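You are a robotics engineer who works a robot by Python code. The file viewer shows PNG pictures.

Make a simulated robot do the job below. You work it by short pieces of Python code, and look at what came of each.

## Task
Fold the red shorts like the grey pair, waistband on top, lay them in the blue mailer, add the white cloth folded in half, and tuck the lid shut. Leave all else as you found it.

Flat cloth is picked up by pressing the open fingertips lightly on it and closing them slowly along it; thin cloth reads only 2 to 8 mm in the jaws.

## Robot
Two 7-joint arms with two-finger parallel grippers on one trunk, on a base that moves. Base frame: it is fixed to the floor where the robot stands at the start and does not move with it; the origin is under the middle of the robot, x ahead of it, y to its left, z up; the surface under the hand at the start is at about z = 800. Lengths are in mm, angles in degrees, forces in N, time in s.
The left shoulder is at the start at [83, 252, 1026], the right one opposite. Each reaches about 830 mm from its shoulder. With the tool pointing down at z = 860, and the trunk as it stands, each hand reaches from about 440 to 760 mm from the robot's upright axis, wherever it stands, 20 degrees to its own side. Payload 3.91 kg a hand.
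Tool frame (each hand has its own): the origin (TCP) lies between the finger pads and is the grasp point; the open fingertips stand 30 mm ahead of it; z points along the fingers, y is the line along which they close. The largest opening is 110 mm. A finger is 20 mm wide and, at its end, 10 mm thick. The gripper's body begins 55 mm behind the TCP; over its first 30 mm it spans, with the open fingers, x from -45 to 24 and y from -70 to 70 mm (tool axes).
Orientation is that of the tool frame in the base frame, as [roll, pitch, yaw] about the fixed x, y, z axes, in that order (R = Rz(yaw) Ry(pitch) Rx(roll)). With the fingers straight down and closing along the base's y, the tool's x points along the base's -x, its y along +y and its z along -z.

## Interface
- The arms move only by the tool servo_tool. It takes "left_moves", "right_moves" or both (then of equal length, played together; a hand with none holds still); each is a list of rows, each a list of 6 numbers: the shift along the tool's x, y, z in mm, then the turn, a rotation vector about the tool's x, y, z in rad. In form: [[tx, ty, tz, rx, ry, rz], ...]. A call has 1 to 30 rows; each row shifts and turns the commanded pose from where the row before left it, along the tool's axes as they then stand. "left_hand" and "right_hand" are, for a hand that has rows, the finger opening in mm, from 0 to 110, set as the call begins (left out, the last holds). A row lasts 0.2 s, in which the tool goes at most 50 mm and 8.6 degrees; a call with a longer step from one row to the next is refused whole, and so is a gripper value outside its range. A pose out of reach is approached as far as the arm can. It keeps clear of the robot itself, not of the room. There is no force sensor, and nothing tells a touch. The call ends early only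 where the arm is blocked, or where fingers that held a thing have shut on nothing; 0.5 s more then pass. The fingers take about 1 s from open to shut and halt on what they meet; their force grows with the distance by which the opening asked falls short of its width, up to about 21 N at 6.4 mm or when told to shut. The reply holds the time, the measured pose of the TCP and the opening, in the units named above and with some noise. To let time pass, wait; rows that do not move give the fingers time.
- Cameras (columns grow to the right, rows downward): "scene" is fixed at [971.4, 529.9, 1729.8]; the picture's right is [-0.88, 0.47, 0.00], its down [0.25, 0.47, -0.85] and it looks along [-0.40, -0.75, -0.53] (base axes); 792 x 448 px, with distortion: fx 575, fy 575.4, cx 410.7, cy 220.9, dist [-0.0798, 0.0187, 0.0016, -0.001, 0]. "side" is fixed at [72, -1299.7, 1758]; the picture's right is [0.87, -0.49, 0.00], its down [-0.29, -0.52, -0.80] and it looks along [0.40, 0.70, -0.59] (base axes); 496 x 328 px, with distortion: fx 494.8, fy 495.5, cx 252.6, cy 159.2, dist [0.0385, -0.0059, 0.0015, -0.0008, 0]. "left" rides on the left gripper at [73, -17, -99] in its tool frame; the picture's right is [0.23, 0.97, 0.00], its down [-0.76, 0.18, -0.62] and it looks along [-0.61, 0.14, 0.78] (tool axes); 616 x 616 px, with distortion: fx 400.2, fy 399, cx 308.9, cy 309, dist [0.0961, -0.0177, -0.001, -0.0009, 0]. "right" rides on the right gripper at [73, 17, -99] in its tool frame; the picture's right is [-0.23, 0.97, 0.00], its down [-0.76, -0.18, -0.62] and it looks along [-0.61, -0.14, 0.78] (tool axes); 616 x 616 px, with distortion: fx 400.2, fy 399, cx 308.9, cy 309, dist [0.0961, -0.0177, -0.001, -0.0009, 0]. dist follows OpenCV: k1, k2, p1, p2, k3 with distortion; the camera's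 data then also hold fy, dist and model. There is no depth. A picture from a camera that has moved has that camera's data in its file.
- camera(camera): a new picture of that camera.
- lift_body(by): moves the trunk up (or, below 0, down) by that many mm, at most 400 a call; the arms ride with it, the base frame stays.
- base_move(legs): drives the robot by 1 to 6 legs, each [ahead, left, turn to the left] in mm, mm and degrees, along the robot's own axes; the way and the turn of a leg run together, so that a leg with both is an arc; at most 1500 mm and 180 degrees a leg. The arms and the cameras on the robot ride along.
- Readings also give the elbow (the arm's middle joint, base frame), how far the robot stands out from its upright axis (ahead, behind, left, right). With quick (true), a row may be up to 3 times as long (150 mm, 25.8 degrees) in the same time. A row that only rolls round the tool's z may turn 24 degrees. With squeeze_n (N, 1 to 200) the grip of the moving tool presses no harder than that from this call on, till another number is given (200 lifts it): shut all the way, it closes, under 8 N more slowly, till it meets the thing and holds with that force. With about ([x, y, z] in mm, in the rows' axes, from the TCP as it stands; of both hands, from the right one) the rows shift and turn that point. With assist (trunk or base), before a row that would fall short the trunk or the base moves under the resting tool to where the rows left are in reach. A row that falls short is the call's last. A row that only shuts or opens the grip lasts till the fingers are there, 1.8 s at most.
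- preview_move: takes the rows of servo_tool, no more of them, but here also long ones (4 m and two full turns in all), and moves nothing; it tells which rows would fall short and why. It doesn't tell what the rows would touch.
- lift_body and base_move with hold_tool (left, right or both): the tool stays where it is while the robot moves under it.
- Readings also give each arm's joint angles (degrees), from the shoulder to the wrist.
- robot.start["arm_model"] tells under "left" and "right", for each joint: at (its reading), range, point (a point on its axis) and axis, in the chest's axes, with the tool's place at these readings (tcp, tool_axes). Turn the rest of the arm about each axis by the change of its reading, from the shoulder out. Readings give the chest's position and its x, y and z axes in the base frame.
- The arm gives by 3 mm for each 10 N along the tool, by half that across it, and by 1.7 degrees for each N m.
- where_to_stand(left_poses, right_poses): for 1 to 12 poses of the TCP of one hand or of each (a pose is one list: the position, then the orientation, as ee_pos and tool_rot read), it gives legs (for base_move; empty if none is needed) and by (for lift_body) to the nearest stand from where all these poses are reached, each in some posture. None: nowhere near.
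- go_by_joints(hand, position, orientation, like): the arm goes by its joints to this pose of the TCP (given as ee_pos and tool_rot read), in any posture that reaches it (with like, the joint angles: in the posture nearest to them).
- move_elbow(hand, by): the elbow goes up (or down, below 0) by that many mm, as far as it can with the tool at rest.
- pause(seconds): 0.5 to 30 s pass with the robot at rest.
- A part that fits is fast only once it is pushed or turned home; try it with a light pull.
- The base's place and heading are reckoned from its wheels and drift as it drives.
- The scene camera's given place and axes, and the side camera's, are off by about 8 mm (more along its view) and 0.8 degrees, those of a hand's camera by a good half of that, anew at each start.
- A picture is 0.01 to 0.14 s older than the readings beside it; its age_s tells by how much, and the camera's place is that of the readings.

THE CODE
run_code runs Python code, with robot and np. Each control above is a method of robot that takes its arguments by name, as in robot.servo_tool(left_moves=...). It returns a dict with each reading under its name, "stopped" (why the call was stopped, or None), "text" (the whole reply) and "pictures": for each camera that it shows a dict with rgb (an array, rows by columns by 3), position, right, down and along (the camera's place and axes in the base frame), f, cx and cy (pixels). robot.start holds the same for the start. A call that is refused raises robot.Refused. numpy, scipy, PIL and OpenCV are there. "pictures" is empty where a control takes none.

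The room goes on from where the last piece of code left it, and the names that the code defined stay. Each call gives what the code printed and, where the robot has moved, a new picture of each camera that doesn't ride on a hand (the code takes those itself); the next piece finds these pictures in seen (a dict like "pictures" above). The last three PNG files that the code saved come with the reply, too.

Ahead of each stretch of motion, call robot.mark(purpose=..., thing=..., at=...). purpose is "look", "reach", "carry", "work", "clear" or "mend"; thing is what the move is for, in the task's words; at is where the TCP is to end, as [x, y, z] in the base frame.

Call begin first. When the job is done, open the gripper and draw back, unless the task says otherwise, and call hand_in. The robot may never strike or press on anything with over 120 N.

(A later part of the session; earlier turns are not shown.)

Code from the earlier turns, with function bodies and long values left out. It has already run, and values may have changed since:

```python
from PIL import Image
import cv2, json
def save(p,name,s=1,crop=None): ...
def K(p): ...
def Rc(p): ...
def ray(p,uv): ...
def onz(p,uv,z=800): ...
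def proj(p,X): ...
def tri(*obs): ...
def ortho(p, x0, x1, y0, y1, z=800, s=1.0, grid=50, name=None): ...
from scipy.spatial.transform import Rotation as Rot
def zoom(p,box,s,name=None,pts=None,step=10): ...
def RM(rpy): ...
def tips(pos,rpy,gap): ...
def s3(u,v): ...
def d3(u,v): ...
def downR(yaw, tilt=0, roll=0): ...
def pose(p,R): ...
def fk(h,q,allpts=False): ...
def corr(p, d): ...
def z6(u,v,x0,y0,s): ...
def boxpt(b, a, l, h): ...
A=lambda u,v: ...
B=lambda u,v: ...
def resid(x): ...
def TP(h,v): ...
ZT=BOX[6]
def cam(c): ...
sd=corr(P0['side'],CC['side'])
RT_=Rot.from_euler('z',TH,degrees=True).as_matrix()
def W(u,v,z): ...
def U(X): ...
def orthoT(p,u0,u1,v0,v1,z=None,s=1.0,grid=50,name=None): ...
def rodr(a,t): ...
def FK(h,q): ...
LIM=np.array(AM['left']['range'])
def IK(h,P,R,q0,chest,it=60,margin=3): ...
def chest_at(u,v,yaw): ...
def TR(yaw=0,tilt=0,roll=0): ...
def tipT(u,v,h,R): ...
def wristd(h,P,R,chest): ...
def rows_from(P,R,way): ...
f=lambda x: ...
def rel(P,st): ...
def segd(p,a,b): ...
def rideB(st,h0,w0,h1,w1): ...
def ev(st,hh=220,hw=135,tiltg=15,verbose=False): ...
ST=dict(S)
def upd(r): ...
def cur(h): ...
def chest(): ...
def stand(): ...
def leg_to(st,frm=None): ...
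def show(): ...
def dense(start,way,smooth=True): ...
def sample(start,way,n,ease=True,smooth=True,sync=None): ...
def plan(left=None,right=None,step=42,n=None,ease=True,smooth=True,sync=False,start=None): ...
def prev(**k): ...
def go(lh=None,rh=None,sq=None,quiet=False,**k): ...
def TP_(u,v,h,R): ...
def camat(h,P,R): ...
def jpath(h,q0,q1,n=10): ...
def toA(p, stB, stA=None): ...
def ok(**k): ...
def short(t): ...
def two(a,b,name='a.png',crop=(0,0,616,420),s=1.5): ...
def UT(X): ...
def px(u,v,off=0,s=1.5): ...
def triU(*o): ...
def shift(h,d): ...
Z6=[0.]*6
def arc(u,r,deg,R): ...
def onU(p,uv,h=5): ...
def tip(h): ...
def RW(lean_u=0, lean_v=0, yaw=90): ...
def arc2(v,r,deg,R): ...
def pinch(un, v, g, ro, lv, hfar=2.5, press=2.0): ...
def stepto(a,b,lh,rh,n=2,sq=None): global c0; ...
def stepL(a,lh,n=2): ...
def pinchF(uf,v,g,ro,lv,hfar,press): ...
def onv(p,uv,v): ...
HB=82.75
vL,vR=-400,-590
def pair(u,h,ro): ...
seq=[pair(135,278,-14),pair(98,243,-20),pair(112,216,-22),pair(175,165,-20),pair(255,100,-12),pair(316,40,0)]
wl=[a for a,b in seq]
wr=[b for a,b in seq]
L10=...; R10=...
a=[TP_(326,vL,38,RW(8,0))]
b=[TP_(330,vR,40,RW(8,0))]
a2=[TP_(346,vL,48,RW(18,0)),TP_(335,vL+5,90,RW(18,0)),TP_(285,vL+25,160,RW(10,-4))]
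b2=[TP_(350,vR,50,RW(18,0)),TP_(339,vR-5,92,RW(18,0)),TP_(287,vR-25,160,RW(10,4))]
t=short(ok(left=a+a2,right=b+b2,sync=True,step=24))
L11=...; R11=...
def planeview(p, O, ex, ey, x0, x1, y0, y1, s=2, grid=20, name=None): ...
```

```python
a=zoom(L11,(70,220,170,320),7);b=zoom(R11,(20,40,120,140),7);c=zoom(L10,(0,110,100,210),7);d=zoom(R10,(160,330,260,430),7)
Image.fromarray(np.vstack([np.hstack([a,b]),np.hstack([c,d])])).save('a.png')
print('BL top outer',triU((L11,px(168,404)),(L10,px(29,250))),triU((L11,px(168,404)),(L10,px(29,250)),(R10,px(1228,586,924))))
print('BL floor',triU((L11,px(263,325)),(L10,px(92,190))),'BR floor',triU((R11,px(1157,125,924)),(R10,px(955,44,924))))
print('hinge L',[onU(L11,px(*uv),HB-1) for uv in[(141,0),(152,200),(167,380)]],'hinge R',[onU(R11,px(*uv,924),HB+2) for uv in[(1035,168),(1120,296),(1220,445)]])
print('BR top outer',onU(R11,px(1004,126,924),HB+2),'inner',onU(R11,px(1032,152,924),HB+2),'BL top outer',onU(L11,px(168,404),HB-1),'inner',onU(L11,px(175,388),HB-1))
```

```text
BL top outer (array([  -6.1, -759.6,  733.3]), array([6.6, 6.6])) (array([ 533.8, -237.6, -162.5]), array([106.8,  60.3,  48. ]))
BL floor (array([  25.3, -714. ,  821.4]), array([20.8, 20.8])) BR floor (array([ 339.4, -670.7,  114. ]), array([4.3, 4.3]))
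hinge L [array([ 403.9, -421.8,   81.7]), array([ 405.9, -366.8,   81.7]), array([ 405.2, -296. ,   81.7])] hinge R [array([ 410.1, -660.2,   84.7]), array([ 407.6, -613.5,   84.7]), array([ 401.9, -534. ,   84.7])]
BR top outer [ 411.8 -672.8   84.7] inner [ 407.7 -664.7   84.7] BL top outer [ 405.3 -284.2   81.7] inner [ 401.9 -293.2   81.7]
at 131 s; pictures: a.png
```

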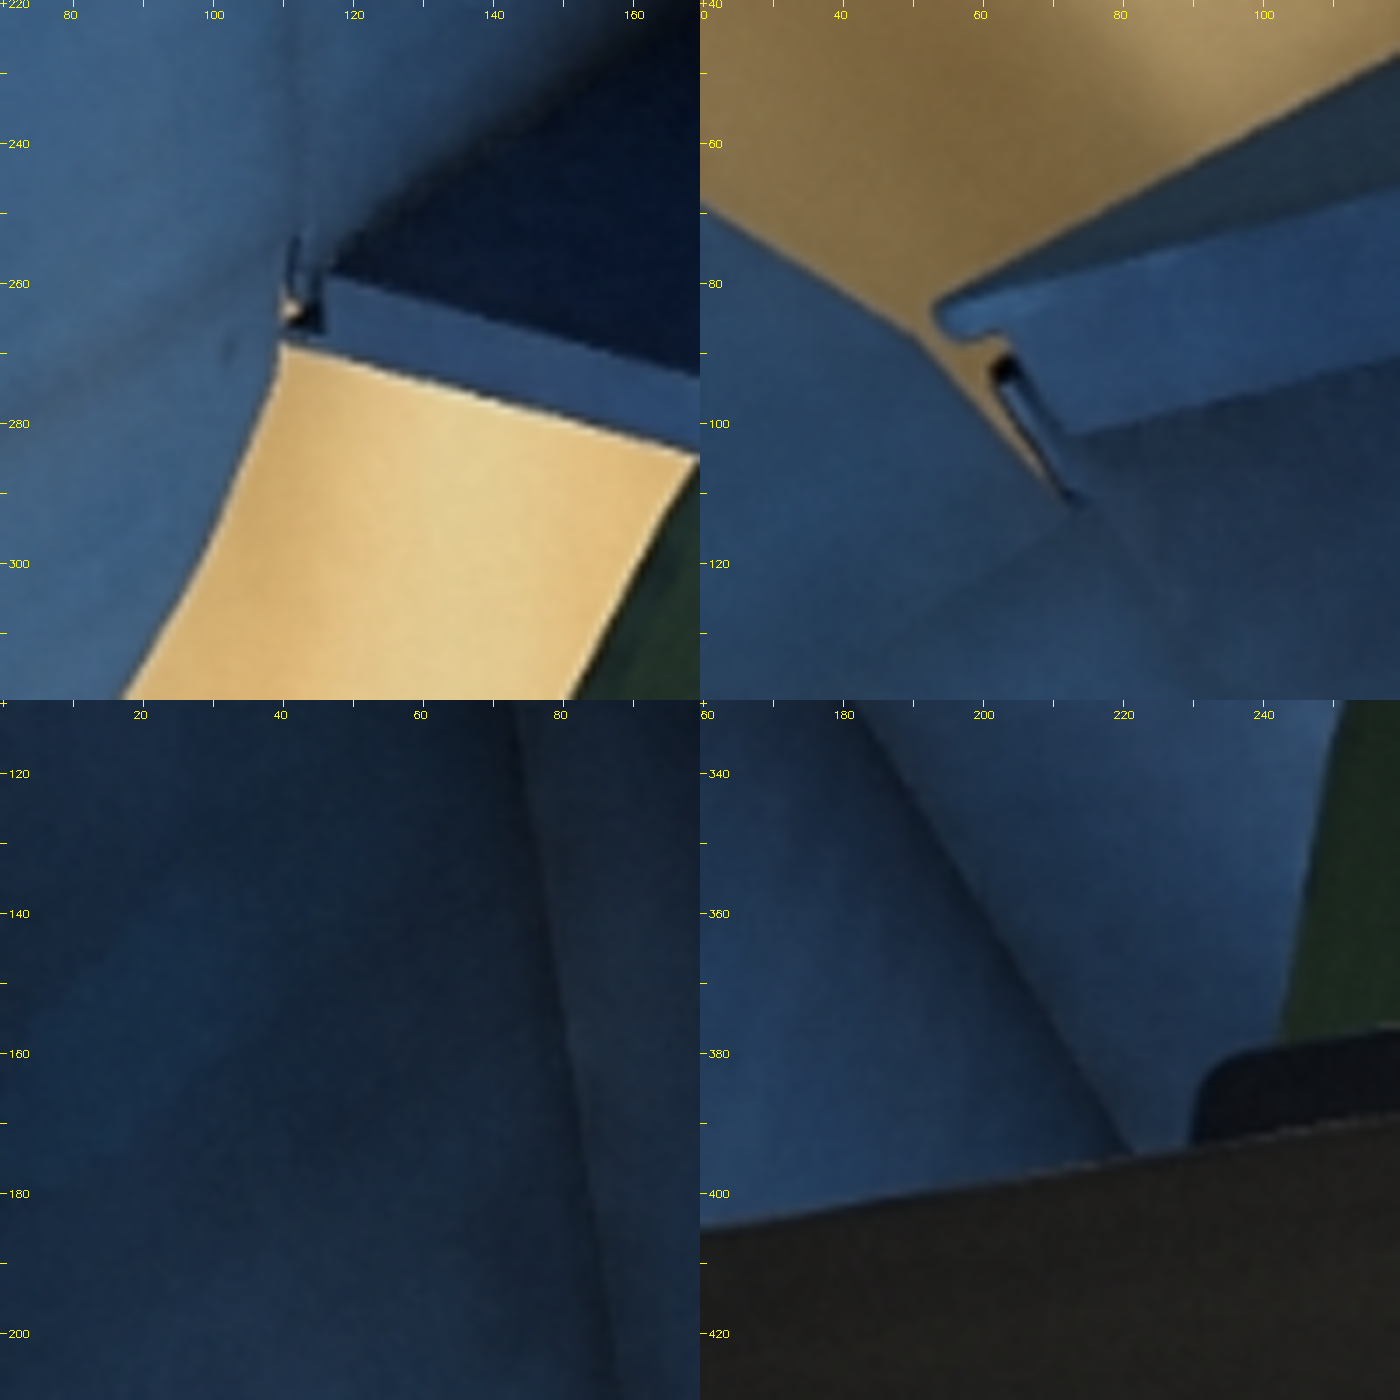

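```python
BF=dict(u=408.,v=-478.5,a=1.3)
def RB(): return RT_@Rot.from_euler('z',BF['a'],degrees=True).as_matrix()
def BP(p): return W(BF['u'],BF['v'],ZT)+RB()@np.array(p,float)
def BI(X): return (RB().T@(np.array(X,float)-W(BF['u'],BF['v'],ZT))).round(1)
def mk(tipB,z,y):
    z=np.array(z,float);z/=np.linalg.norm(z);y=np.array(y,float);y-=z*(y@z);y/=np.linalg.norm(y)
    R=RB()@np.array([np.cross(y,z),y,z]).T;return (BP(tipB)-30*R[:,2],R)
def tipB(h):
    P,R=cur(h);return BI(P+30*R[:,2])
HF=426.;HH=83.;WC=181.
sn=lambda d:np.sin(np.radians(d));cs=lambda d:np.cos(np.radians(d))
def flap(phi,y=138,r=42,al=40,back=0,ori=None):
    e2=np.array([-sn(phi),0,cs(phi)]);po=phi if ori is None else ori
    z=sn(al)*np.array([0,-1,0])-cs(al)*np.array([-sn(po),0,cs(po)])
    return mk(np.array([0,y,HF])+r*e2-back*z,z,[-cs(po),0,-sn(po)])
def wing(s,phi,h=272,w=34,al=65,back=0):
    ew=np.array([-sn(phi),s*cs(phi),0]);z=-sn(al)*ew-cs(al)*np.array([0,0,1])
    return mk(np.array([0,s*WC,h])+w*ew-back*z,z,[-cs(phi),-s*sn(phi),0])
def standB(x,y=0,a=0):
    p=U(BP([x,y,0]));return (p[0],p[1],BF['a']+a)
def chain(poses,st): return [toA(p,st) for p in poses]
def pv(left=None,right=None,st=None,step=140):
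    # preview with long rows
    k={}
    for h,w in(('left',left),('right',right)):
        if w: k[h+'_moves']=rows_from(*cur(h),chain(w,st) if st else w)
    return robot.preview_move(**k)['text']
for x0 in(-560,-580,-600):
    st=standB(x0)
    wl=[mk([-100,230,330],[0,-.3,-1],[-1,0,0]),flap(0,back=75,ori=8),flap(0,ori=8)]+[flap(p) for p in(20,40,60,80,100,115,128)]
    print(x0,np.round(st),pv(left=wl,st=st)[:330])
    wr=[mk([-100,-260,230],[0,.4,-1],[-1,0,0]),wing(-1,0,back=85),wing(-1,0)]+[wing(-1,p) for p in(25,50,75,100,115,130)]
    print('   R',pv(right=wr,st=st)[:330])
```

```text
-560 [-152. -491.    1.] left hand would fall short: row 2 (row 2: joint 1, 6 at its end (1 is at the shoulder); short by 13.0 mm and 1.0 degrees; another posture of the arm reaches the last pose; with assist the robot looks for a place from which the rows are in reach)
   R every row is in reach
-580 [-172. -492.    1.] left hand would fall short: row 2 (row 2: joint 1, 6 at its end (1 is at the shoulder); short by 33.0 mm and 4.0 degrees; another posture of the arm reaches the last pose; with assist the robot looks for a place from which the rows are in reach)
   R every row is in reach
-600 [-192. -492.    1.] left hand would fall short: row 2, 3 (row 2: joint 1, 6 at its end (1 is at the shoulder); short by 49.0 mm and 6.0 degrees; another posture of the arm reaches the last pose; with assist the robot looks for a place from which the rows are in reach)
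   R every row is in reach
at 131 s; pictures: scene, side
```

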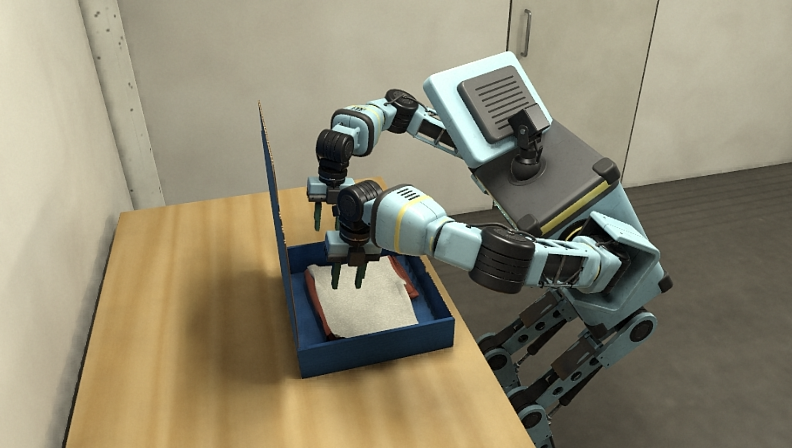

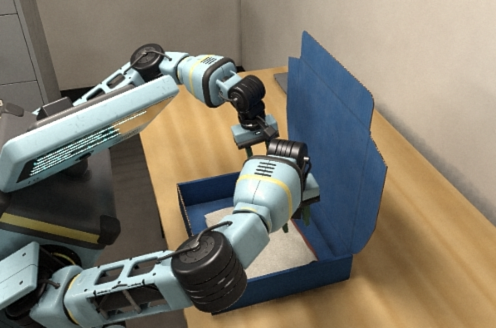

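```python
import inspect
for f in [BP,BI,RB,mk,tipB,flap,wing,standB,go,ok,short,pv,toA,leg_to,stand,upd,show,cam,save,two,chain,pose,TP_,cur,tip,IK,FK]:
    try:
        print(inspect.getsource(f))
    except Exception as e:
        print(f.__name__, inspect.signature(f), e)
print(BF, HH, HF, WC)
show()
ps=cam('scene'); pd=cam('side')
save(ps,'s.png',2); save(pd,'d.png',3)
```

```text
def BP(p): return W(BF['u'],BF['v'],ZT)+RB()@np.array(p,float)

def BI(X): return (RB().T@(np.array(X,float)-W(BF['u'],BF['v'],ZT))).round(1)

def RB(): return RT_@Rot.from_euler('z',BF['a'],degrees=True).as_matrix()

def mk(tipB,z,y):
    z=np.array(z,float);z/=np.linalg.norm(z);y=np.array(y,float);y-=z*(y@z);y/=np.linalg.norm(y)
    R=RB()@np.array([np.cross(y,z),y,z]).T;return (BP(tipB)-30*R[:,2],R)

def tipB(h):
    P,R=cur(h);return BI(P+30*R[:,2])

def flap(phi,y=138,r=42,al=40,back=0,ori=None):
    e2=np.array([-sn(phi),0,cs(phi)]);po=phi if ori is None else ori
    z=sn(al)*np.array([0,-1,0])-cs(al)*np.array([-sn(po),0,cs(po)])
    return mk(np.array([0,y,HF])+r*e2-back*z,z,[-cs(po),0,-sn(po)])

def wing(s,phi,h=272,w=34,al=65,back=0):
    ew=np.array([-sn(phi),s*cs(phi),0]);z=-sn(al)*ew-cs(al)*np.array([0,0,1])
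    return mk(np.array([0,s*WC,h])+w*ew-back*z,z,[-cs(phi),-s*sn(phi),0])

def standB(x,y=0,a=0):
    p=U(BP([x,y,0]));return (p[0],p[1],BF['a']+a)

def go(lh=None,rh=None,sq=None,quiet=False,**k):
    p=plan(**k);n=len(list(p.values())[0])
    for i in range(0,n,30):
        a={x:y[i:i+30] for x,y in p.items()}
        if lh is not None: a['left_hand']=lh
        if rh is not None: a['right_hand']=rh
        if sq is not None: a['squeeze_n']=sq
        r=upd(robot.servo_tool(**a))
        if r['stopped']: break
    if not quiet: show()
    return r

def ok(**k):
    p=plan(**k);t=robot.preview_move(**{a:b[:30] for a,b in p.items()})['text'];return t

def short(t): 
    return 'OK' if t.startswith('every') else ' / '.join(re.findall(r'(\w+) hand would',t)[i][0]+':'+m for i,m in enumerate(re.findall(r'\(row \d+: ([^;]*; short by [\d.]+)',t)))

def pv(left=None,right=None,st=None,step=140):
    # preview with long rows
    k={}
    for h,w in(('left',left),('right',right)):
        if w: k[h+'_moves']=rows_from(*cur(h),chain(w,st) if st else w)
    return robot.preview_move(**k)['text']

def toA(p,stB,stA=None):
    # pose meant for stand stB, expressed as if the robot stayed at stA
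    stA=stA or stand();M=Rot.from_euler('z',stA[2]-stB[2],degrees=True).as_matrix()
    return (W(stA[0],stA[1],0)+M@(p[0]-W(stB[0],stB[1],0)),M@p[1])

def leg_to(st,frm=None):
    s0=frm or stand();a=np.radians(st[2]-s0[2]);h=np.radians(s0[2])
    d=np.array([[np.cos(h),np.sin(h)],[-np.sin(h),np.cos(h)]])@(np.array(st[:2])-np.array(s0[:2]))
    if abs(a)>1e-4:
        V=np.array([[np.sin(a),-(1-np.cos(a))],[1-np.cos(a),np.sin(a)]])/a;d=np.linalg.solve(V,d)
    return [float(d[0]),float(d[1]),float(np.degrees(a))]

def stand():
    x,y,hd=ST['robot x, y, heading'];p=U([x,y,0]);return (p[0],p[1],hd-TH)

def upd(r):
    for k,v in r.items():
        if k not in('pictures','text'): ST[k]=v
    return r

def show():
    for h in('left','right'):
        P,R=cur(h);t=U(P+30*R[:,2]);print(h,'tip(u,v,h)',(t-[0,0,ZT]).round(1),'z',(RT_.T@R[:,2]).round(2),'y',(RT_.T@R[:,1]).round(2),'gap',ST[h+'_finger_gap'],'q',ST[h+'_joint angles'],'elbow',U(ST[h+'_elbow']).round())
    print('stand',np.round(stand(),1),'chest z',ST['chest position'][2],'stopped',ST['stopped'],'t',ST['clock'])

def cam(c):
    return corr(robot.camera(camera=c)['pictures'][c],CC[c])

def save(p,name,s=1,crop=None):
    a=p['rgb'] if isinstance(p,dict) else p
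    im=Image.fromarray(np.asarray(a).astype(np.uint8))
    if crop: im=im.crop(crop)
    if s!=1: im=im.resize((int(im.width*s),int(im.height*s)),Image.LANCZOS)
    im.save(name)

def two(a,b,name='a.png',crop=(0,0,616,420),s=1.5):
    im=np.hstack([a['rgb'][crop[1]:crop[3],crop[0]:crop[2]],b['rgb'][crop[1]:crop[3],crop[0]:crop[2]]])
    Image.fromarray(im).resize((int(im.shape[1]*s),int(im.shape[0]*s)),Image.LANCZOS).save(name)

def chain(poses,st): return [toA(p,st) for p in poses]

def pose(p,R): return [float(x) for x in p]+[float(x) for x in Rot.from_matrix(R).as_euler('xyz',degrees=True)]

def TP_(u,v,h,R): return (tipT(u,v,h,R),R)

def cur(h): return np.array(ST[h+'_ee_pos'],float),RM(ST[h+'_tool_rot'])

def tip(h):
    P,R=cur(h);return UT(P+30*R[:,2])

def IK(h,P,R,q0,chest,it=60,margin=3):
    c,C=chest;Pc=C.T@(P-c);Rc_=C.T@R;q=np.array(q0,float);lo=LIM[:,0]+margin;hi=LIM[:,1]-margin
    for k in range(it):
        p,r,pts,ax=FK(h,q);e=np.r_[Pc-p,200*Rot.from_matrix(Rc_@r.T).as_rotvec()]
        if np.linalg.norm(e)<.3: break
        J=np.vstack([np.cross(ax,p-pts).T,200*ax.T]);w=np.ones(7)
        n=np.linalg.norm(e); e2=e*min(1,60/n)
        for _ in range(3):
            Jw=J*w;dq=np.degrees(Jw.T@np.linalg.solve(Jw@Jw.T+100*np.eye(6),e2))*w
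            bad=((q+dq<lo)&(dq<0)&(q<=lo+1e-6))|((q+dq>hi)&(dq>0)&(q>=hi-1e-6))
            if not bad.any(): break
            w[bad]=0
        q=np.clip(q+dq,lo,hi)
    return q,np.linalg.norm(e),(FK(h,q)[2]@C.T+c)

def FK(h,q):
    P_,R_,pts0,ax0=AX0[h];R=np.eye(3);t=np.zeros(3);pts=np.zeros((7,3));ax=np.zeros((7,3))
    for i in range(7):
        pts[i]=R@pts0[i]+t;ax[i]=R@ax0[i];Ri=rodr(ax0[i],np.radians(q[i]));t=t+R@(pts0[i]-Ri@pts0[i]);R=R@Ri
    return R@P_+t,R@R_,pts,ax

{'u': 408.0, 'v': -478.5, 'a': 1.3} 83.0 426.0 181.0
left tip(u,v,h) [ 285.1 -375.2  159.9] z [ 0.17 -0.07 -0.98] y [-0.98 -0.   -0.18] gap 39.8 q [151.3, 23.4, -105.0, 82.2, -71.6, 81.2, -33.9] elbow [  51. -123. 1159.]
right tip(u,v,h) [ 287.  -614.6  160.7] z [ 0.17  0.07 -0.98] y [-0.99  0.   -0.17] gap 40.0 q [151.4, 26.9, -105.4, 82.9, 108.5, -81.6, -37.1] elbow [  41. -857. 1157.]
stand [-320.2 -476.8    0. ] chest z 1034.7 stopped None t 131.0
at 131 s; pictures: s.png, d.png
```

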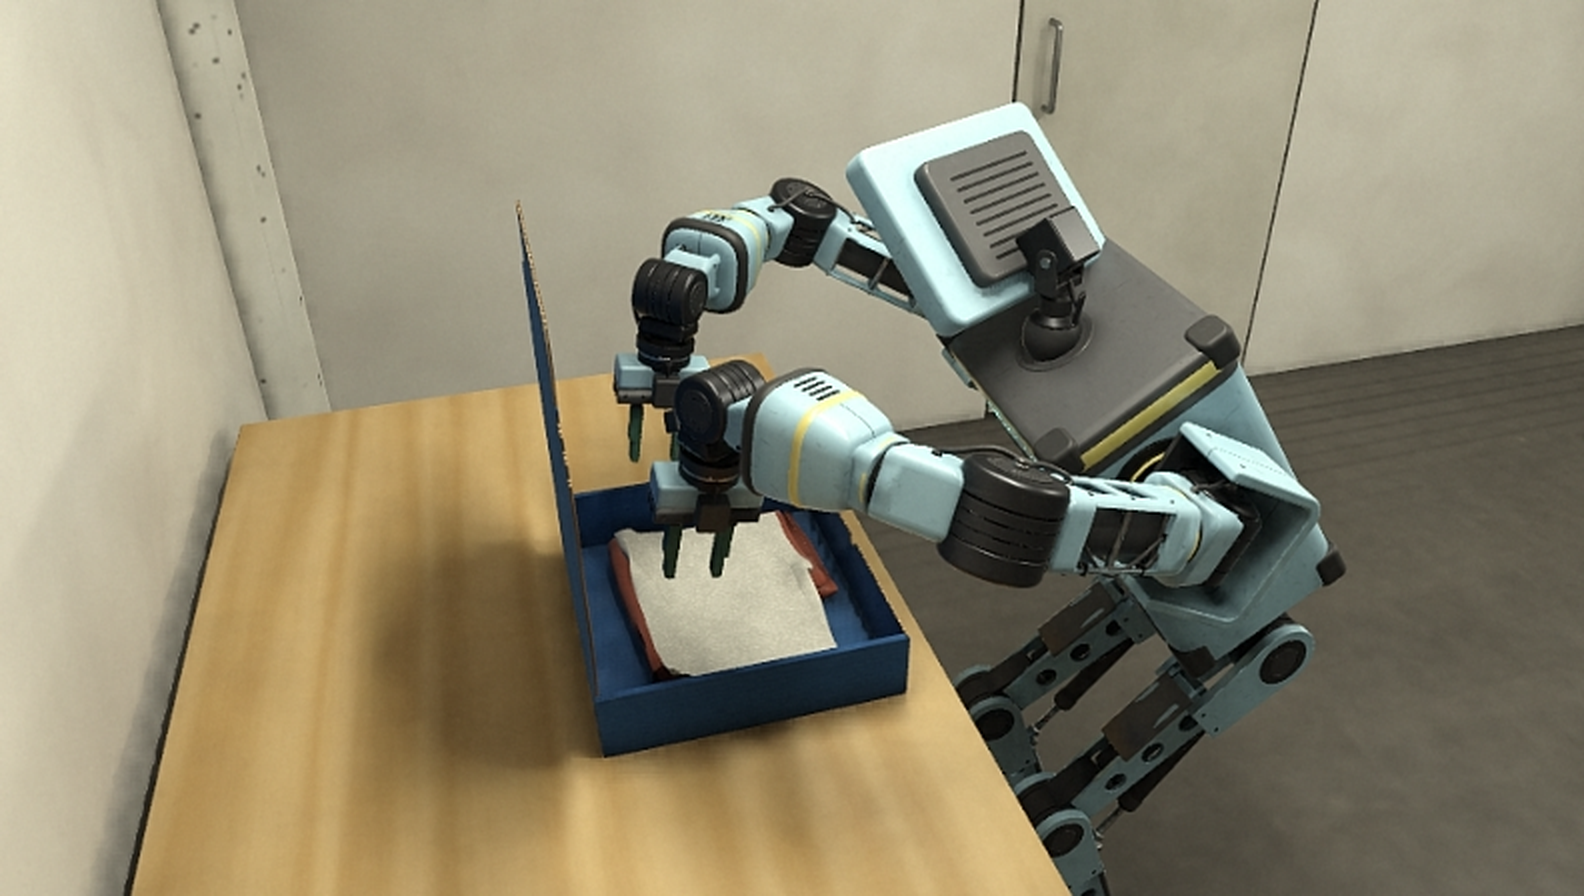

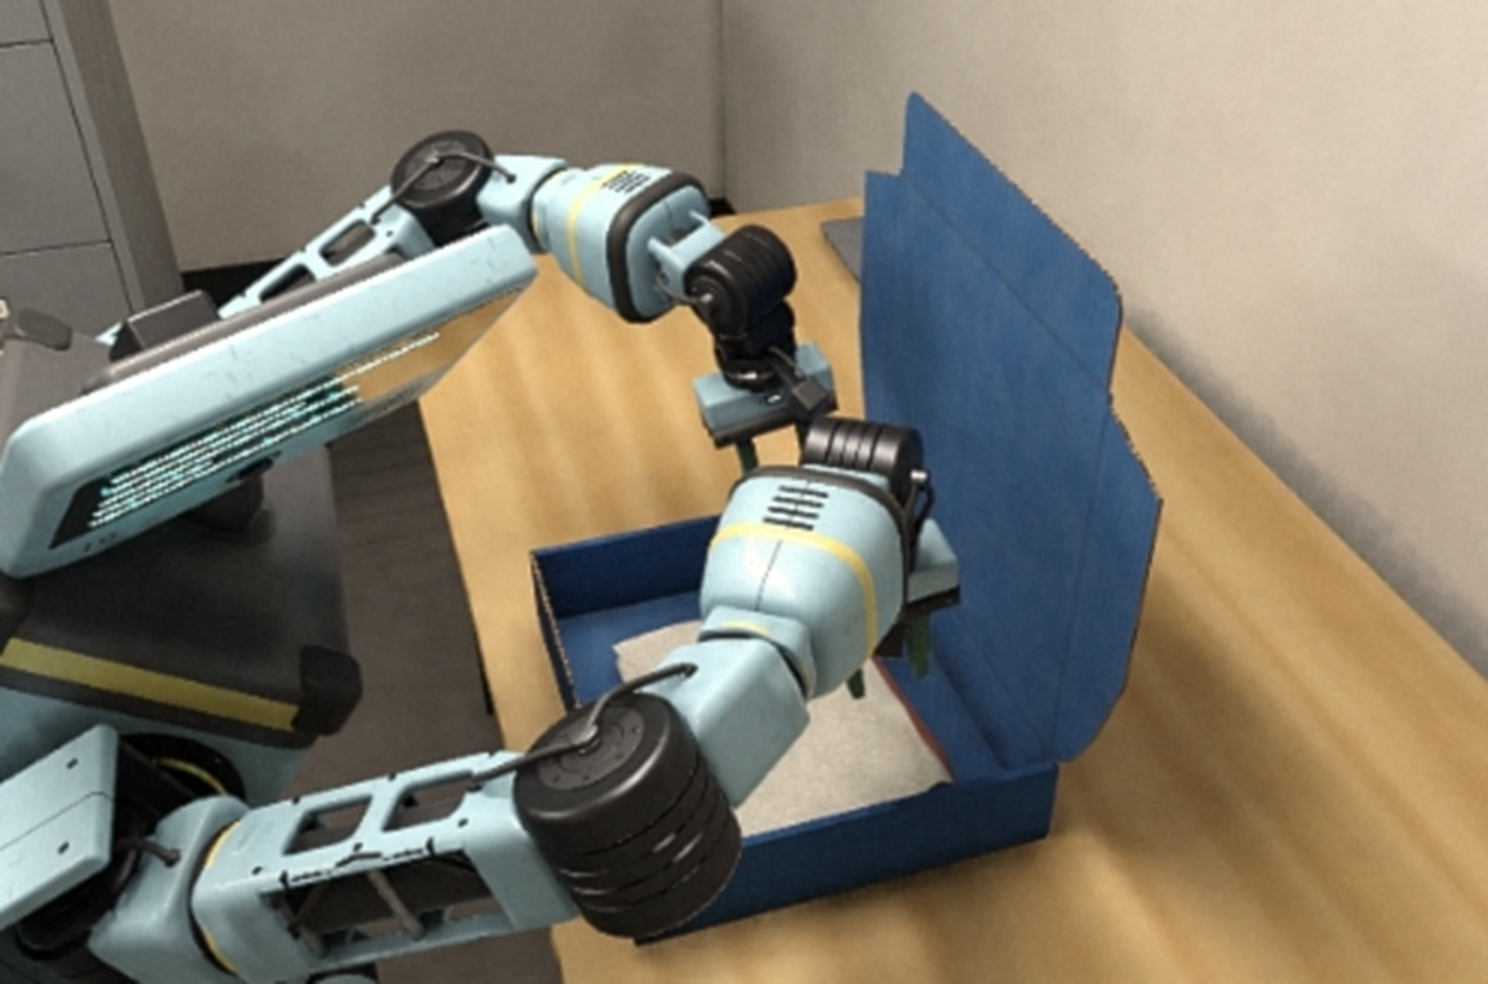

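```python
print(LIM)
print(ST.keys())
print(chest())
print({k:ST[k] for k in ST if 'stand' in k or 'out' in k})
```

```text
[[ -66.  170.]
 [ -23.  147.]
 [-147.  147.]
 [   2.  144.]
 [-164.  164.]
 [-115.  115.]
 [-172.  172.]]
dict_keys(['stopped', 'text', 'clock', 'left_ee_pos', 'left_tool_rot', 'left_finger_gap', 'left_joint angles', 'left_elbow', 'right_ee_pos', 'right_tool_rot', 'right_finger_gap', 'right_joint angles', 'right_elbow', 'trunk travel left (down, up)', 'robot x, y, heading', 'stands out', 'chest position', 'chest axes', 'pictures', 'arm_model', "left joints allow a turn about the tool's z of", "right joints allow a turn about the tool's z of", 'stopped in leg 1', 'taken'])
(array([  84.4, -377.8, 1034.7]), array([[ 0.81,  0.21,  0.55],
       [-0.18,  0.98, -0.12],
       [-0.57,  0.  ,  0.82]]))
{'stands out': [650.0, 320.0, 430.0, 460.0], "left joints allow a turn about the tool's z of": [140.0, -210.0], "right joints allow a turn about the tool's z of": [220.0, -130.0]}
at 131 s; pictures: none, as the robot has not moved
```

```python
print(ST['trunk travel left (down, up)'])
for x0 in(-560,-545):
  st=standB(x0)
  for al,ori,back in((48,8,60),(52,10,60),(45,12,60)):
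    mid=mk([-130,230,330],[.5,-.3,-.8],[-.85,0,-.5])
    L=[flap(0,al=al,back=back,ori=ori),flap(0,al=al,ori=ori)]+[flap(p,al=al) for p in(15,30,50,70,90,110,128)]
    t=pv(left=[mid]+L,st=st)
    print(x0,al,ori,back,short(t))
```

```text
[-283.0, 231.0]
-560 48 8 60 OK
-560 52 10 60 OK
-560 45 12 60 OK
-545 48 8 60 OK
-545 52 10 60 OK
-545 45 12 60 OK
at 131 s; pictures: scene, side
```

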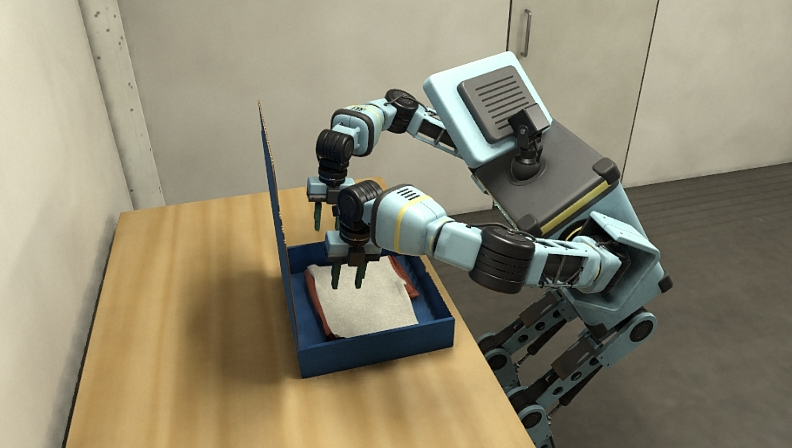

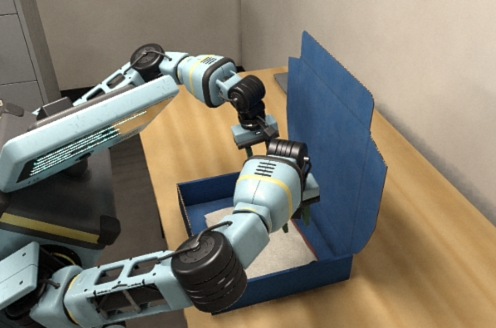

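```python
def handpts(hn,gap=20,fingers=True):
    pts=[]
    def box(x0,x1,y0,y1,z0,z1,d=10):
        g=np.meshgrid(*[np.linspace(a,b,max(2,int(abs(b-a)/d)+1)) for a,b in((x0,x1),(y0,y1),(z0,z1))]);return np.array([k.ravel() for k in g]).T
    pts.append(box(-45,24,-70,70,-85,-55));pts.append(box(-45,35,-70,70,-115,-85));pts.append(box(-40,40,-40,40,-230,-115,13))
    cy=-17 if hn=='left' else 17
    pts.append(box(50,98,cy-22,cy+22,-130,-85))
    if fingers:
        for s in(1,-1): pts.append(box(-10,10,s*gap/2,s*(gap/2+11),-10,30,5));pts.append(box(-10,10,s*gap/2,s*(gap/2+16),-55,-10,5))
    return np.vstack(pts)
def boxpts(lam=0,pf=0,pl=0,pr=0,d=5):
    # lid angle lam from vertical towards the robot; flap, left and right wing angles
    e=np.array([-sn(lam),0,cs(lam)]);nn=np.array([-cs(lam),0,-sn(lam)]);Y=np.array([0,1.,0]);O=np.array([0,0,HH]);L=HF-HH;out={}
    out['lid']=np.array([O+a*e+b*Y for a in np.arange(0,L+1,d) for b in np.arange(-181,182,d)])
    ef=cs(pf)*e+sn(pf)*nn
    out['flap']=np.array([O+L*e+a*ef+b*Y for a in np.arange(0,78,d) for b in np.arange(-179,180,d) if not(a>42 and abs(b)>144 and np.hypot(a-42,abs(b)-144)>35)])
    for nm,s,p in(('lw',1,pl),('rw',-1,pr)):
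        ew=cs(p)*s*Y+sn(p)*nn
        out[nm]=np.array([O+a*e+s*WC*Y+w*ew for w in np.arange(0,77,d) for a in np.arange(5,338,d) if a<=337-27*w/76 and w<=20+a*56/152])
    out['walls']=np.array([[x,s*y,h] for s in(1,-1) for y in(186,194) for x in np.arange(-345,0,d) for h in(43,63,83)]+[[-345,y,h] for y in np.arange(-194,195,d) for h in(43,63,83)],float)
    return out
from scipy.spatial import cKDTree
def clear(hn,p,gap,bp,fingers=True):
    X=p[0]+handpts(hn,gap,fingers)@p[1].T;B=(X-W(BF['u'],BF['v'],ZT))@RB();T=cKDTree(B)
    return {k:round(float(T.query(v)[0].min())) for k,v in bp.items()}
for ph in(0,45,90,110,128,135):
    print(ph,clear('left',flap(ph,al=45),4,boxpts(pf=ph)),clear('left',flap(ph,al=45),4,boxpts(pf=ph),False))
print('pre',clear('left',flap(0,al=45,ori=12,back=60),50,boxpts()),clear('right',wing(-1,0,back=75),50,boxpts()))
print('in',clear('left',flap(0,al=45,ori=12),50,boxpts()))
for ph in(0,45,90,110,130):
    print('wing',ph,clear('left',wing(1,ph),4,boxpts(pf=95,pl=ph,pr=ph)),clear('right',wing(-1,ph),4,boxpts(pf=95,pl=ph,pr=ph)))
stB=standB(-560)
Lp=toA(flap(0,al=45,ori=12,back=62),stB);Rp=toA(wing(-1,0,back=78),stB)
print(BI(Lp[0]),BI(Rp[0]),short(ok(left=[Lp],right=[Rp])),leg_to(stB))
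```

```text
0 {'lid': 38, 'flap': 2, 'lw': 56, 'rw': 317, 'walls': 380} {'lid': 89, 'flap': 49, 'lw': 90, 'rw': 384, 'walls': 415}
45 {'lid': 37, 'flap': 2, 'lw': 54, 'rw': 317, 'walls': 345} {'lid': 89, 'flap': 49, 'lw': 85, 'rw': 383, 'walls': 345}
90 {'lid': 35, 'flap': 2, 'lw': 50, 'rw': 316, 'walls': 273} {'lid': 87, 'flap': 49, 'lw': 70, 'rw': 381, 'walls': 273}
110 {'lid': 28, 'flap': 2, 'lw': 42, 'rw': 315, 'walls': 220} {'lid': 66, 'flap': 49, 'lw': 42, 'rw': 373, 'walls': 220}
128 {'lid': 20, 'flap': 2, 'lw': 12, 'rw': 313, 'walls': 184} {'lid': 41, 'flap': 49, 'lw': 12, 'rw': 363, 'walls': 184}
135 {'lid': 16, 'flap': 2, 'lw': 2, 'rw': 313, 'walls': 168} {'lid': 30, 'flap': 49, 'lw': 2, 'rw': 357, 'walls': 168}
pre {'lid': 81, 'flap': 31, 'lw': 86, 'rw': 368, 'walls': 412} {'lid': 101, 'flap': 153, 'lw': 460, 'rw': 34, 'walls': 231}
in {'lid': 40, 'flap': 19, 'lw': 57, 'rw': 317, 'walls': 373}
wing 0 {'lid': 32, 'flap': 103, 'lw': 2, 'rw': 392, 'walls': 182} {'lid': 30, 'flap': 120, 'lw': 392, 'rw': 2, 'walls': 182}
wing 45 {'lid': 31, 'flap': 73, 'lw': 2, 'rw': 375, 'walls': 180} {'lid': 30, 'flap': 90, 'lw': 375, 'rw': 2, 'walls': 172}
wing 90 {'lid': 30, 'flap': 33, 'lw': 2, 'rw': 293, 'walls': 180} {'lid': 30, 'flap': 72, 'lw': 292, 'rw': 2, 'walls': 149}
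wing 110 {'lid': 24, 'flap': 18, 'lw': 2, 'rw': 222, 'walls': 180} {'lid': 24, 'flap': 58, 'lw': 222, 'rw': 2, 'walls': 161}
wing 130 {'lid': 15, 'flap': 7, 'lw': 2, 'rw': 147, 'walls': 181} {'lid': 15, 'flap': 45, 'lw': 149, 'rw': 2, 'walls': 181}
[-177.   208.8  531.6] [-175.2 -307.3  317.6] OK [168.14049580246777, -16.328318433127855, 1.3]
at 131 s; pictures: scene, side
```

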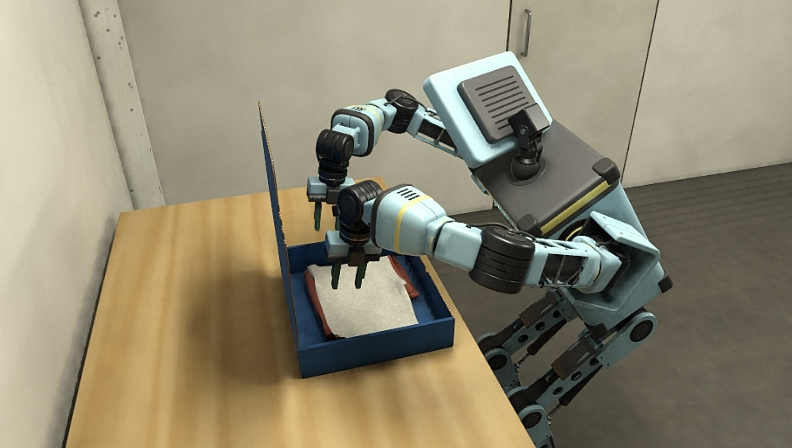

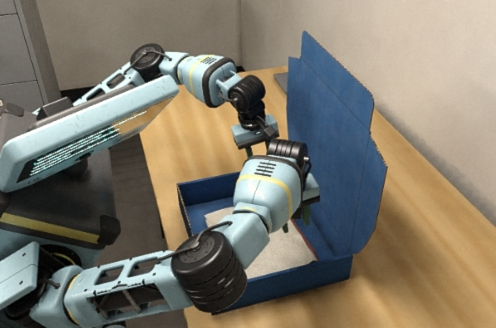

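```python
Lp=toA(flap(0,al=43,ori=12,back=60),stB);Rp=toA(wing(-1,0,back=78),stB)
t=short(ok(left=[Lp],right=[Rp]));print(t)
if t=='OK':
    robot.mark(purpose='reach',thing='front flap of the mailer lid',at=[float(x) for x in flap(0,al=43,ori=12)[0]])
    go(left=[Lp],right=[Rp],lh=50,rh=50)
    L=cam('left');R_=cam('right');two(L,R_,crop=(0,0,616,616),s=1.3)
```

```text
OK
left tip(u,v,h) [ 231.7 -297.6  511. ] z [ 0.15 -0.68 -0.72] y [-0.98  0.01 -0.21] gap 49.9 q [166.5, 25.3, -78.9, 37.9, -47.8, 106.9, -54.7] elbow [  -5. -112. 1236.]
right tip(u,v,h) [ 240.5 -762.1  305.5] z [-0.    0.9  -0.43] y [-1. -0. -0.] gap 49.9 q [136.9, 57.3, -77.8, 70.2, 150.6, -89.1, -63.4] elbow [ -41. -996. 1072.]
stand [-320.2 -476.8    0. ] chest z 1033.5 stopped None t 133.4
at 133 s; pictures: scene, side, a.png
```

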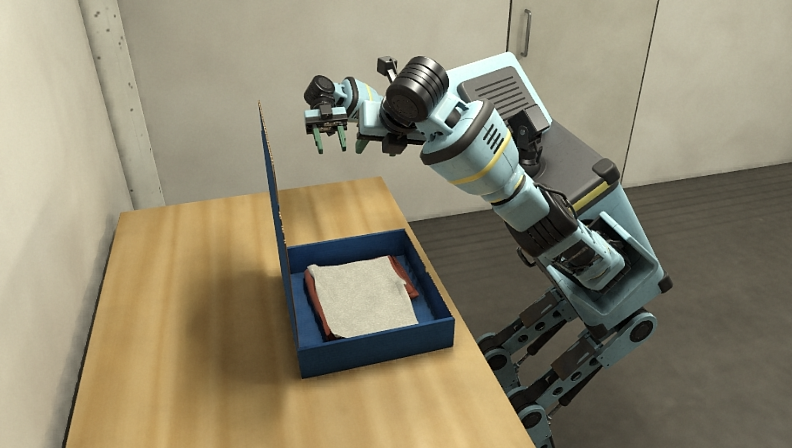

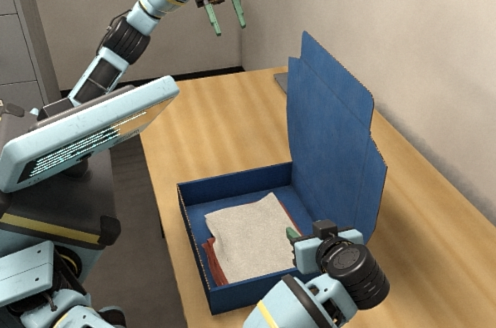

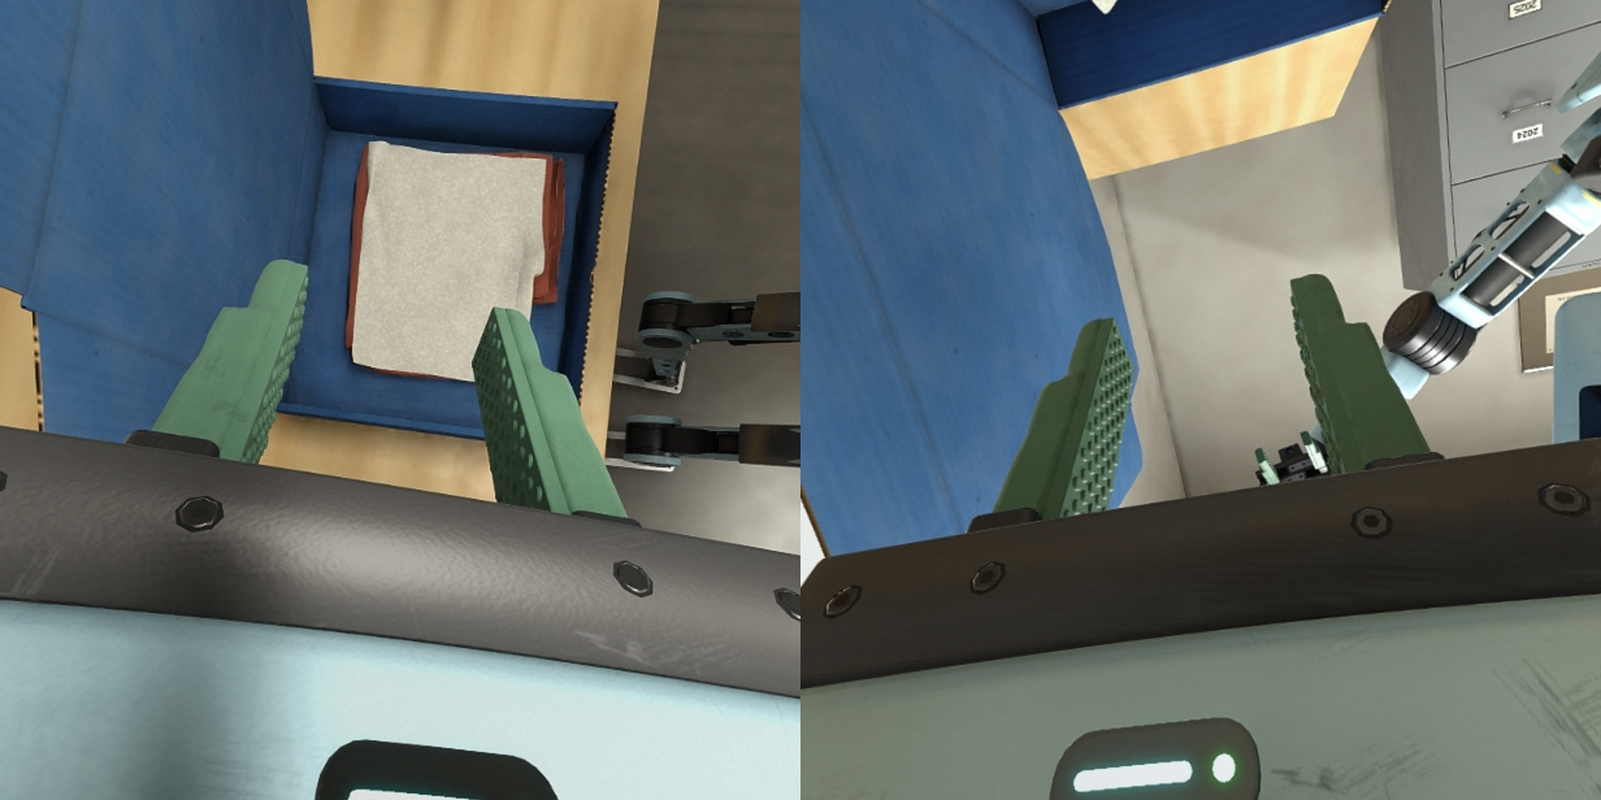

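```python
def boxlines(lam=0,pf=0,pl=0,pr=0):
    e=np.array([-sn(lam),0,cs(lam)]);nn=np.array([-cs(lam),0,-sn(lam)]);Y=np.array([0,1.,0]);O=np.array([0,0,HH]);L_=HF-HH;out=[]
    out.append([O-181*Y,O+L_*e-181*Y,O+L_*e+181*Y,O+181*Y,O-181*Y])
    ef=cs(pf)*e+sn(pf)*nn;C=O+L_*e
    out.append([C+a*ef+b*Y for a,b in((0,-179),(50,-179),(69,-171),(77,-152),(77,152),(69,171),(50,179),(0,179))])
    for s,p in((1,pl),(-1,pr)):
        ew=cs(p)*s*Y+sn(p)*nn
        out.append([O+a*e+s*WC*Y+w*ew for a,w in((337,0),(310,76),(152,76),(5,20),(5,0))])
    out.append([np.array(x,float) for x in((0,194,83),(-345,194,83),(-345,-194,83),(0,-194,83))])
    out.append([np.array(x,float) for x in((0,185.6,83),(-341,185.6,83),(-341,-185.6,83),(0,-185.6,83))])
    out.append([np.array(x,float) for x in((2,194,83),(2,194,0),(-345,194,0),(-345,194,83),(-345,194,0),(-345,-194,0),(-345,-194,83),(-345,-194,0),(2,-194,0),(2,-194,83))])
    return out
def wire(p,s=1.5,off=(0,0,0),crop=None,name=None,**k):
    im=cv2.resize(np.ascontiguousarray(p['rgb']).astype(np.uint8),None,fx=s,fy=s,interpolation=cv2.INTER_CUBIC)
    for ln in boxlines(**k):
        for a,b in zip(ln[:-1],ln[1:]):
            n=max(2,int(np.linalg.norm(b-a)/6));X=np.array([BP(a+(b-a)*t+np.array(off)) for t in np.linspace(0,1,n)])
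            Xc=(X-np.array(p['position']))@Rc(p).T;m=(Xc[:,2]>20)&(np.hypot(Xc[:,0],Xc[:,1])<1.25*Xc[:,2])
            if m.any():
                for u,v in proj(p,X[m]): cv2.circle(im,(int((u+.5)*s),int((v+.5)*s)),1,(255,255,0),-1)
    if crop: im=im[int(crop[1]*s):int(crop[3]*s),int(crop[0]*s):int(crop[2]*s)]
    if name: Image.fromarray(im).save(name)
    return im
Image.fromarray(np.hstack([wire(L,crop=(0,0,616,440)),wire(R_,crop=(0,0,616,440))])).save('a.png')
```

```text
at 133 s; pictures: a.png
```

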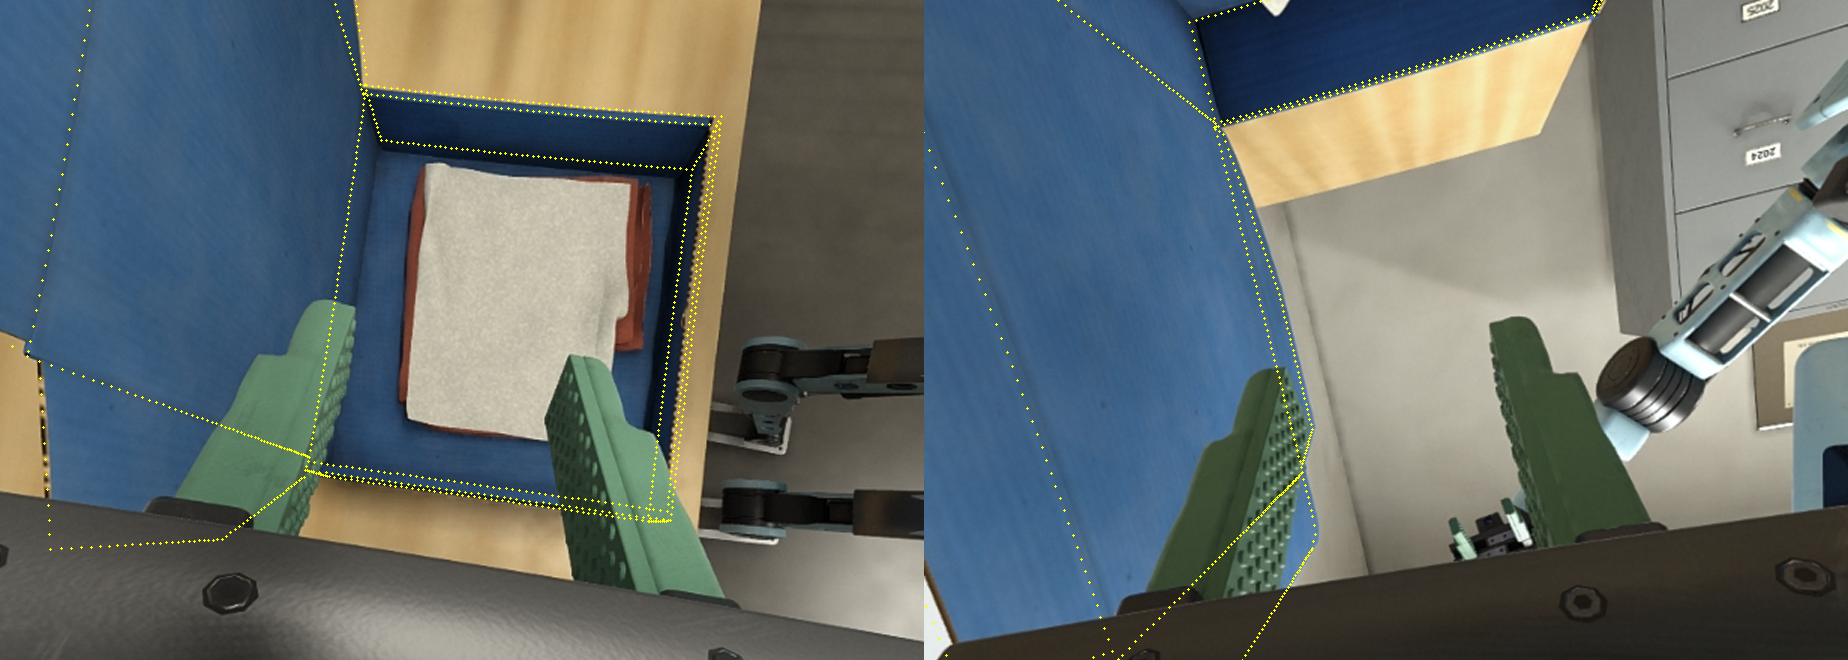

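```python
S0=cam('scene');D0=cam('side')
r=upd(robot.base_move(legs=[leg_to(stB)]));print(r['text'][:300]);show();print(tipB('left'),tipB('right'))
L=cam('left');R_=cam('right')
Image.fromarray(np.hstack([wire(L,crop=(0,0,616,440)),wire(R_,crop=(0,0,616,440))])).save('a.png')
```

```text
clock: 135.4
left_ee_pos: [752.8, -314.2, 1328.0]
left_tool_rot: [-163.9, -41.8, -111.8]
left_finger_gap: 49.9
left_joint angles: [166.5, 25.3, -78.9, 37.8, -47.9, 107.0, -54.8]
left_elbow: [553.9, -108.9, 1236.0]
right_ee_pos: [671.0, -820.5, 1113.1]
right_tool_rot: [-179.9, 64.8, -100.3]
right_fin
left tip(u,v,h) [ 392.2 -297.8  511.3] z [ 0.16 -0.68 -0.72] y [-0.98 -0.02 -0.21] gap 49.9 q [166.5, 25.3, -78.9, 37.8, -47.9, 107.0, -54.8] elbow [ 150. -118. 1236.]
right tip(u,v,h) [ 411.7 -762.6  305.1] z [-0.03  0.9  -0.43] y [-1.   -0.03 -0.  ] gap 49.9 q [136.9, 57.3, -77.9, 70.2, 150.6, -89.1, -63.4] elbow [  137. -1003.  1072.]
stand [-154.9 -493.     1.1] chest z 1033.4 stopped None t 135.4
[-11.7 181.  511.3] [  -2.7 -284.1  305.1]
at 135 s; pictures: scene, side, a.png
```

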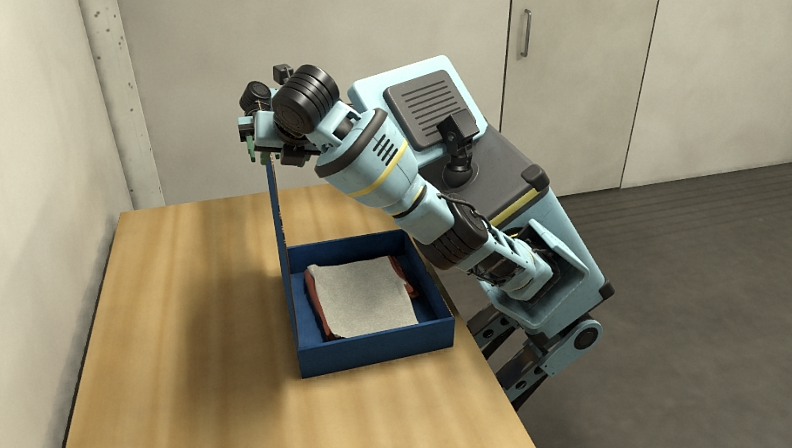

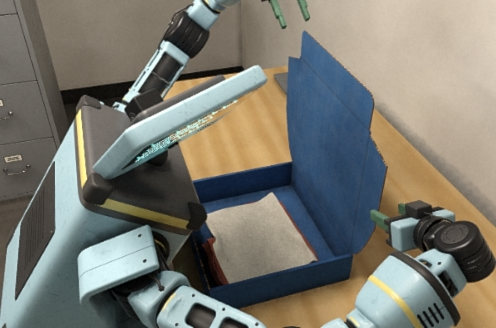

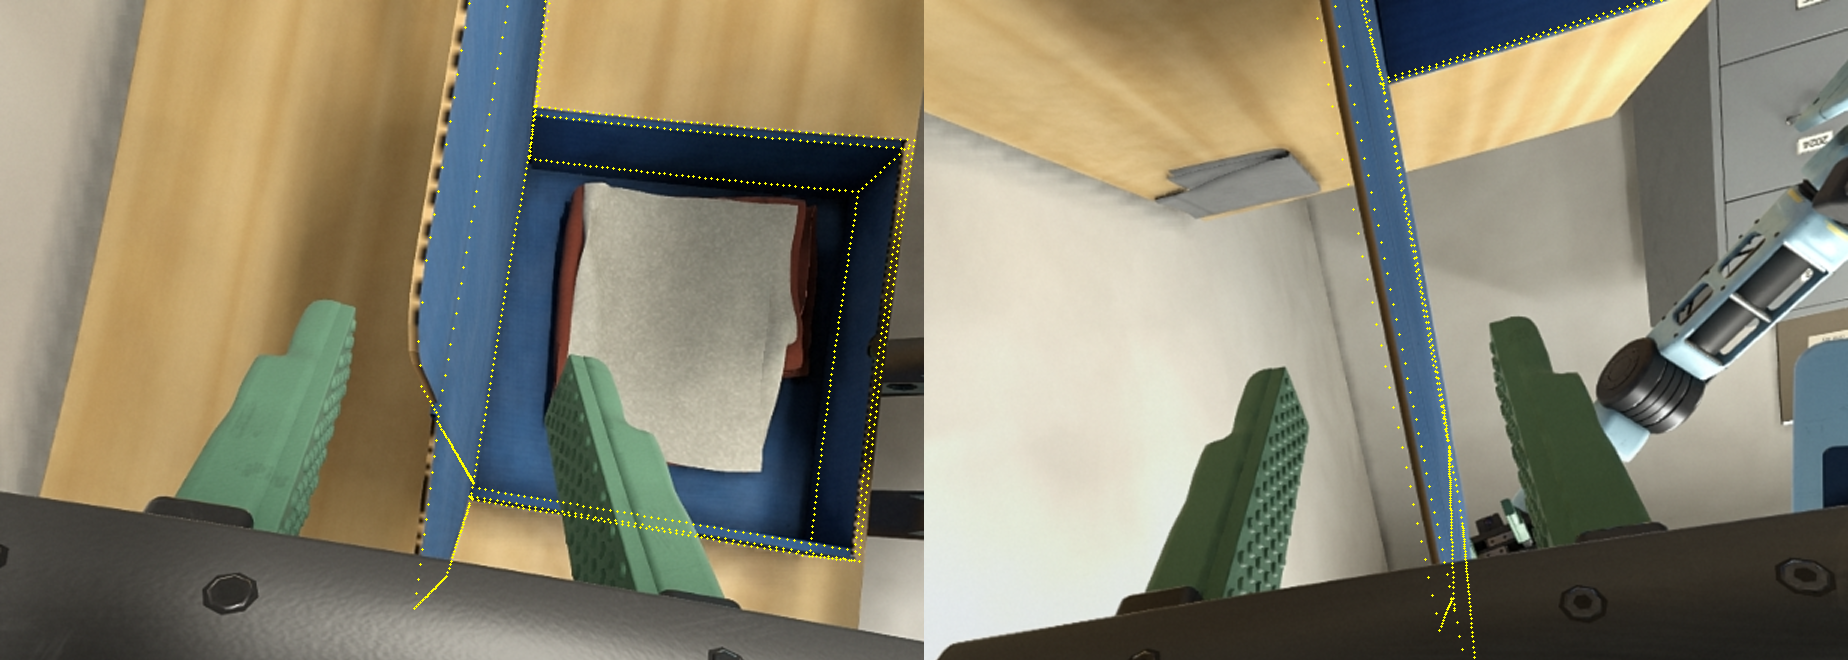

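```python
HF=427.
g=flap(8,al=43,ori=12)
print(short(ok(left=[g])))
go(left=[g],lh=44,step=30)
L=cam('left')
r=upd(robot.servo_tool(left_moves=[Z6],left_hand=0));show();print(tipB('left'))
L2=cam('left')
Image.fromarray(np.hstack([wire(L,crop=(0,0,616,440)),wire(L2,crop=(0,0,616,440),pf=12)])).save('a.png')
```

```text
OK
left tip(u,v,h) [ 399.3 -340.8  468.2] z [ 0.16 -0.68 -0.72] y [-0.98 -0.02 -0.21] gap 44.0 q [161.5, 29.6, -78.2, 55.0, -47.9, 96.1, -48.0] elbow [ 161.  -95. 1210.]
right tip(u,v,h) [ 412.6 -762.5  304.8] z [-0.02  0.9  -0.43] y [-1.   -0.03 -0.  ] gap 49.9 q [136.9, 57.3, -77.9, 70.2, 150.6, -89.1, -63.4] elbow [  138. -1003.  1072.]
stand [-154.6 -493.     1.1] chest z 1033.3 stopped None t 136.5
left tip(u,v,h) [ 399.1 -341.2  467.6] z [ 0.16 -0.68 -0.72] y [-0.98 -0.02 -0.2 ] gap 2.6 q [161.4, 29.4, -78.2, 54.7, -47.8, 96.5, -47.9] elbow [ 161.  -97. 1210.]
right tip(u,v,h) [ 412.5 -762.6  304.8] z [-0.02  0.9  -0.43] y [-1.   -0.03 -0.  ] gap 49.9 q [136.9, 57.3, -77.9, 70.2, 150.6, -89.1, -63.4] elbow [  137. -1003.  1072.]
stand [-154.6 -493.     1.1] chest z 1033.3 stopped None t 137.2
[ -5.8 137.5 467.6]
at 137 s; pictures: scene, side, a.png
```

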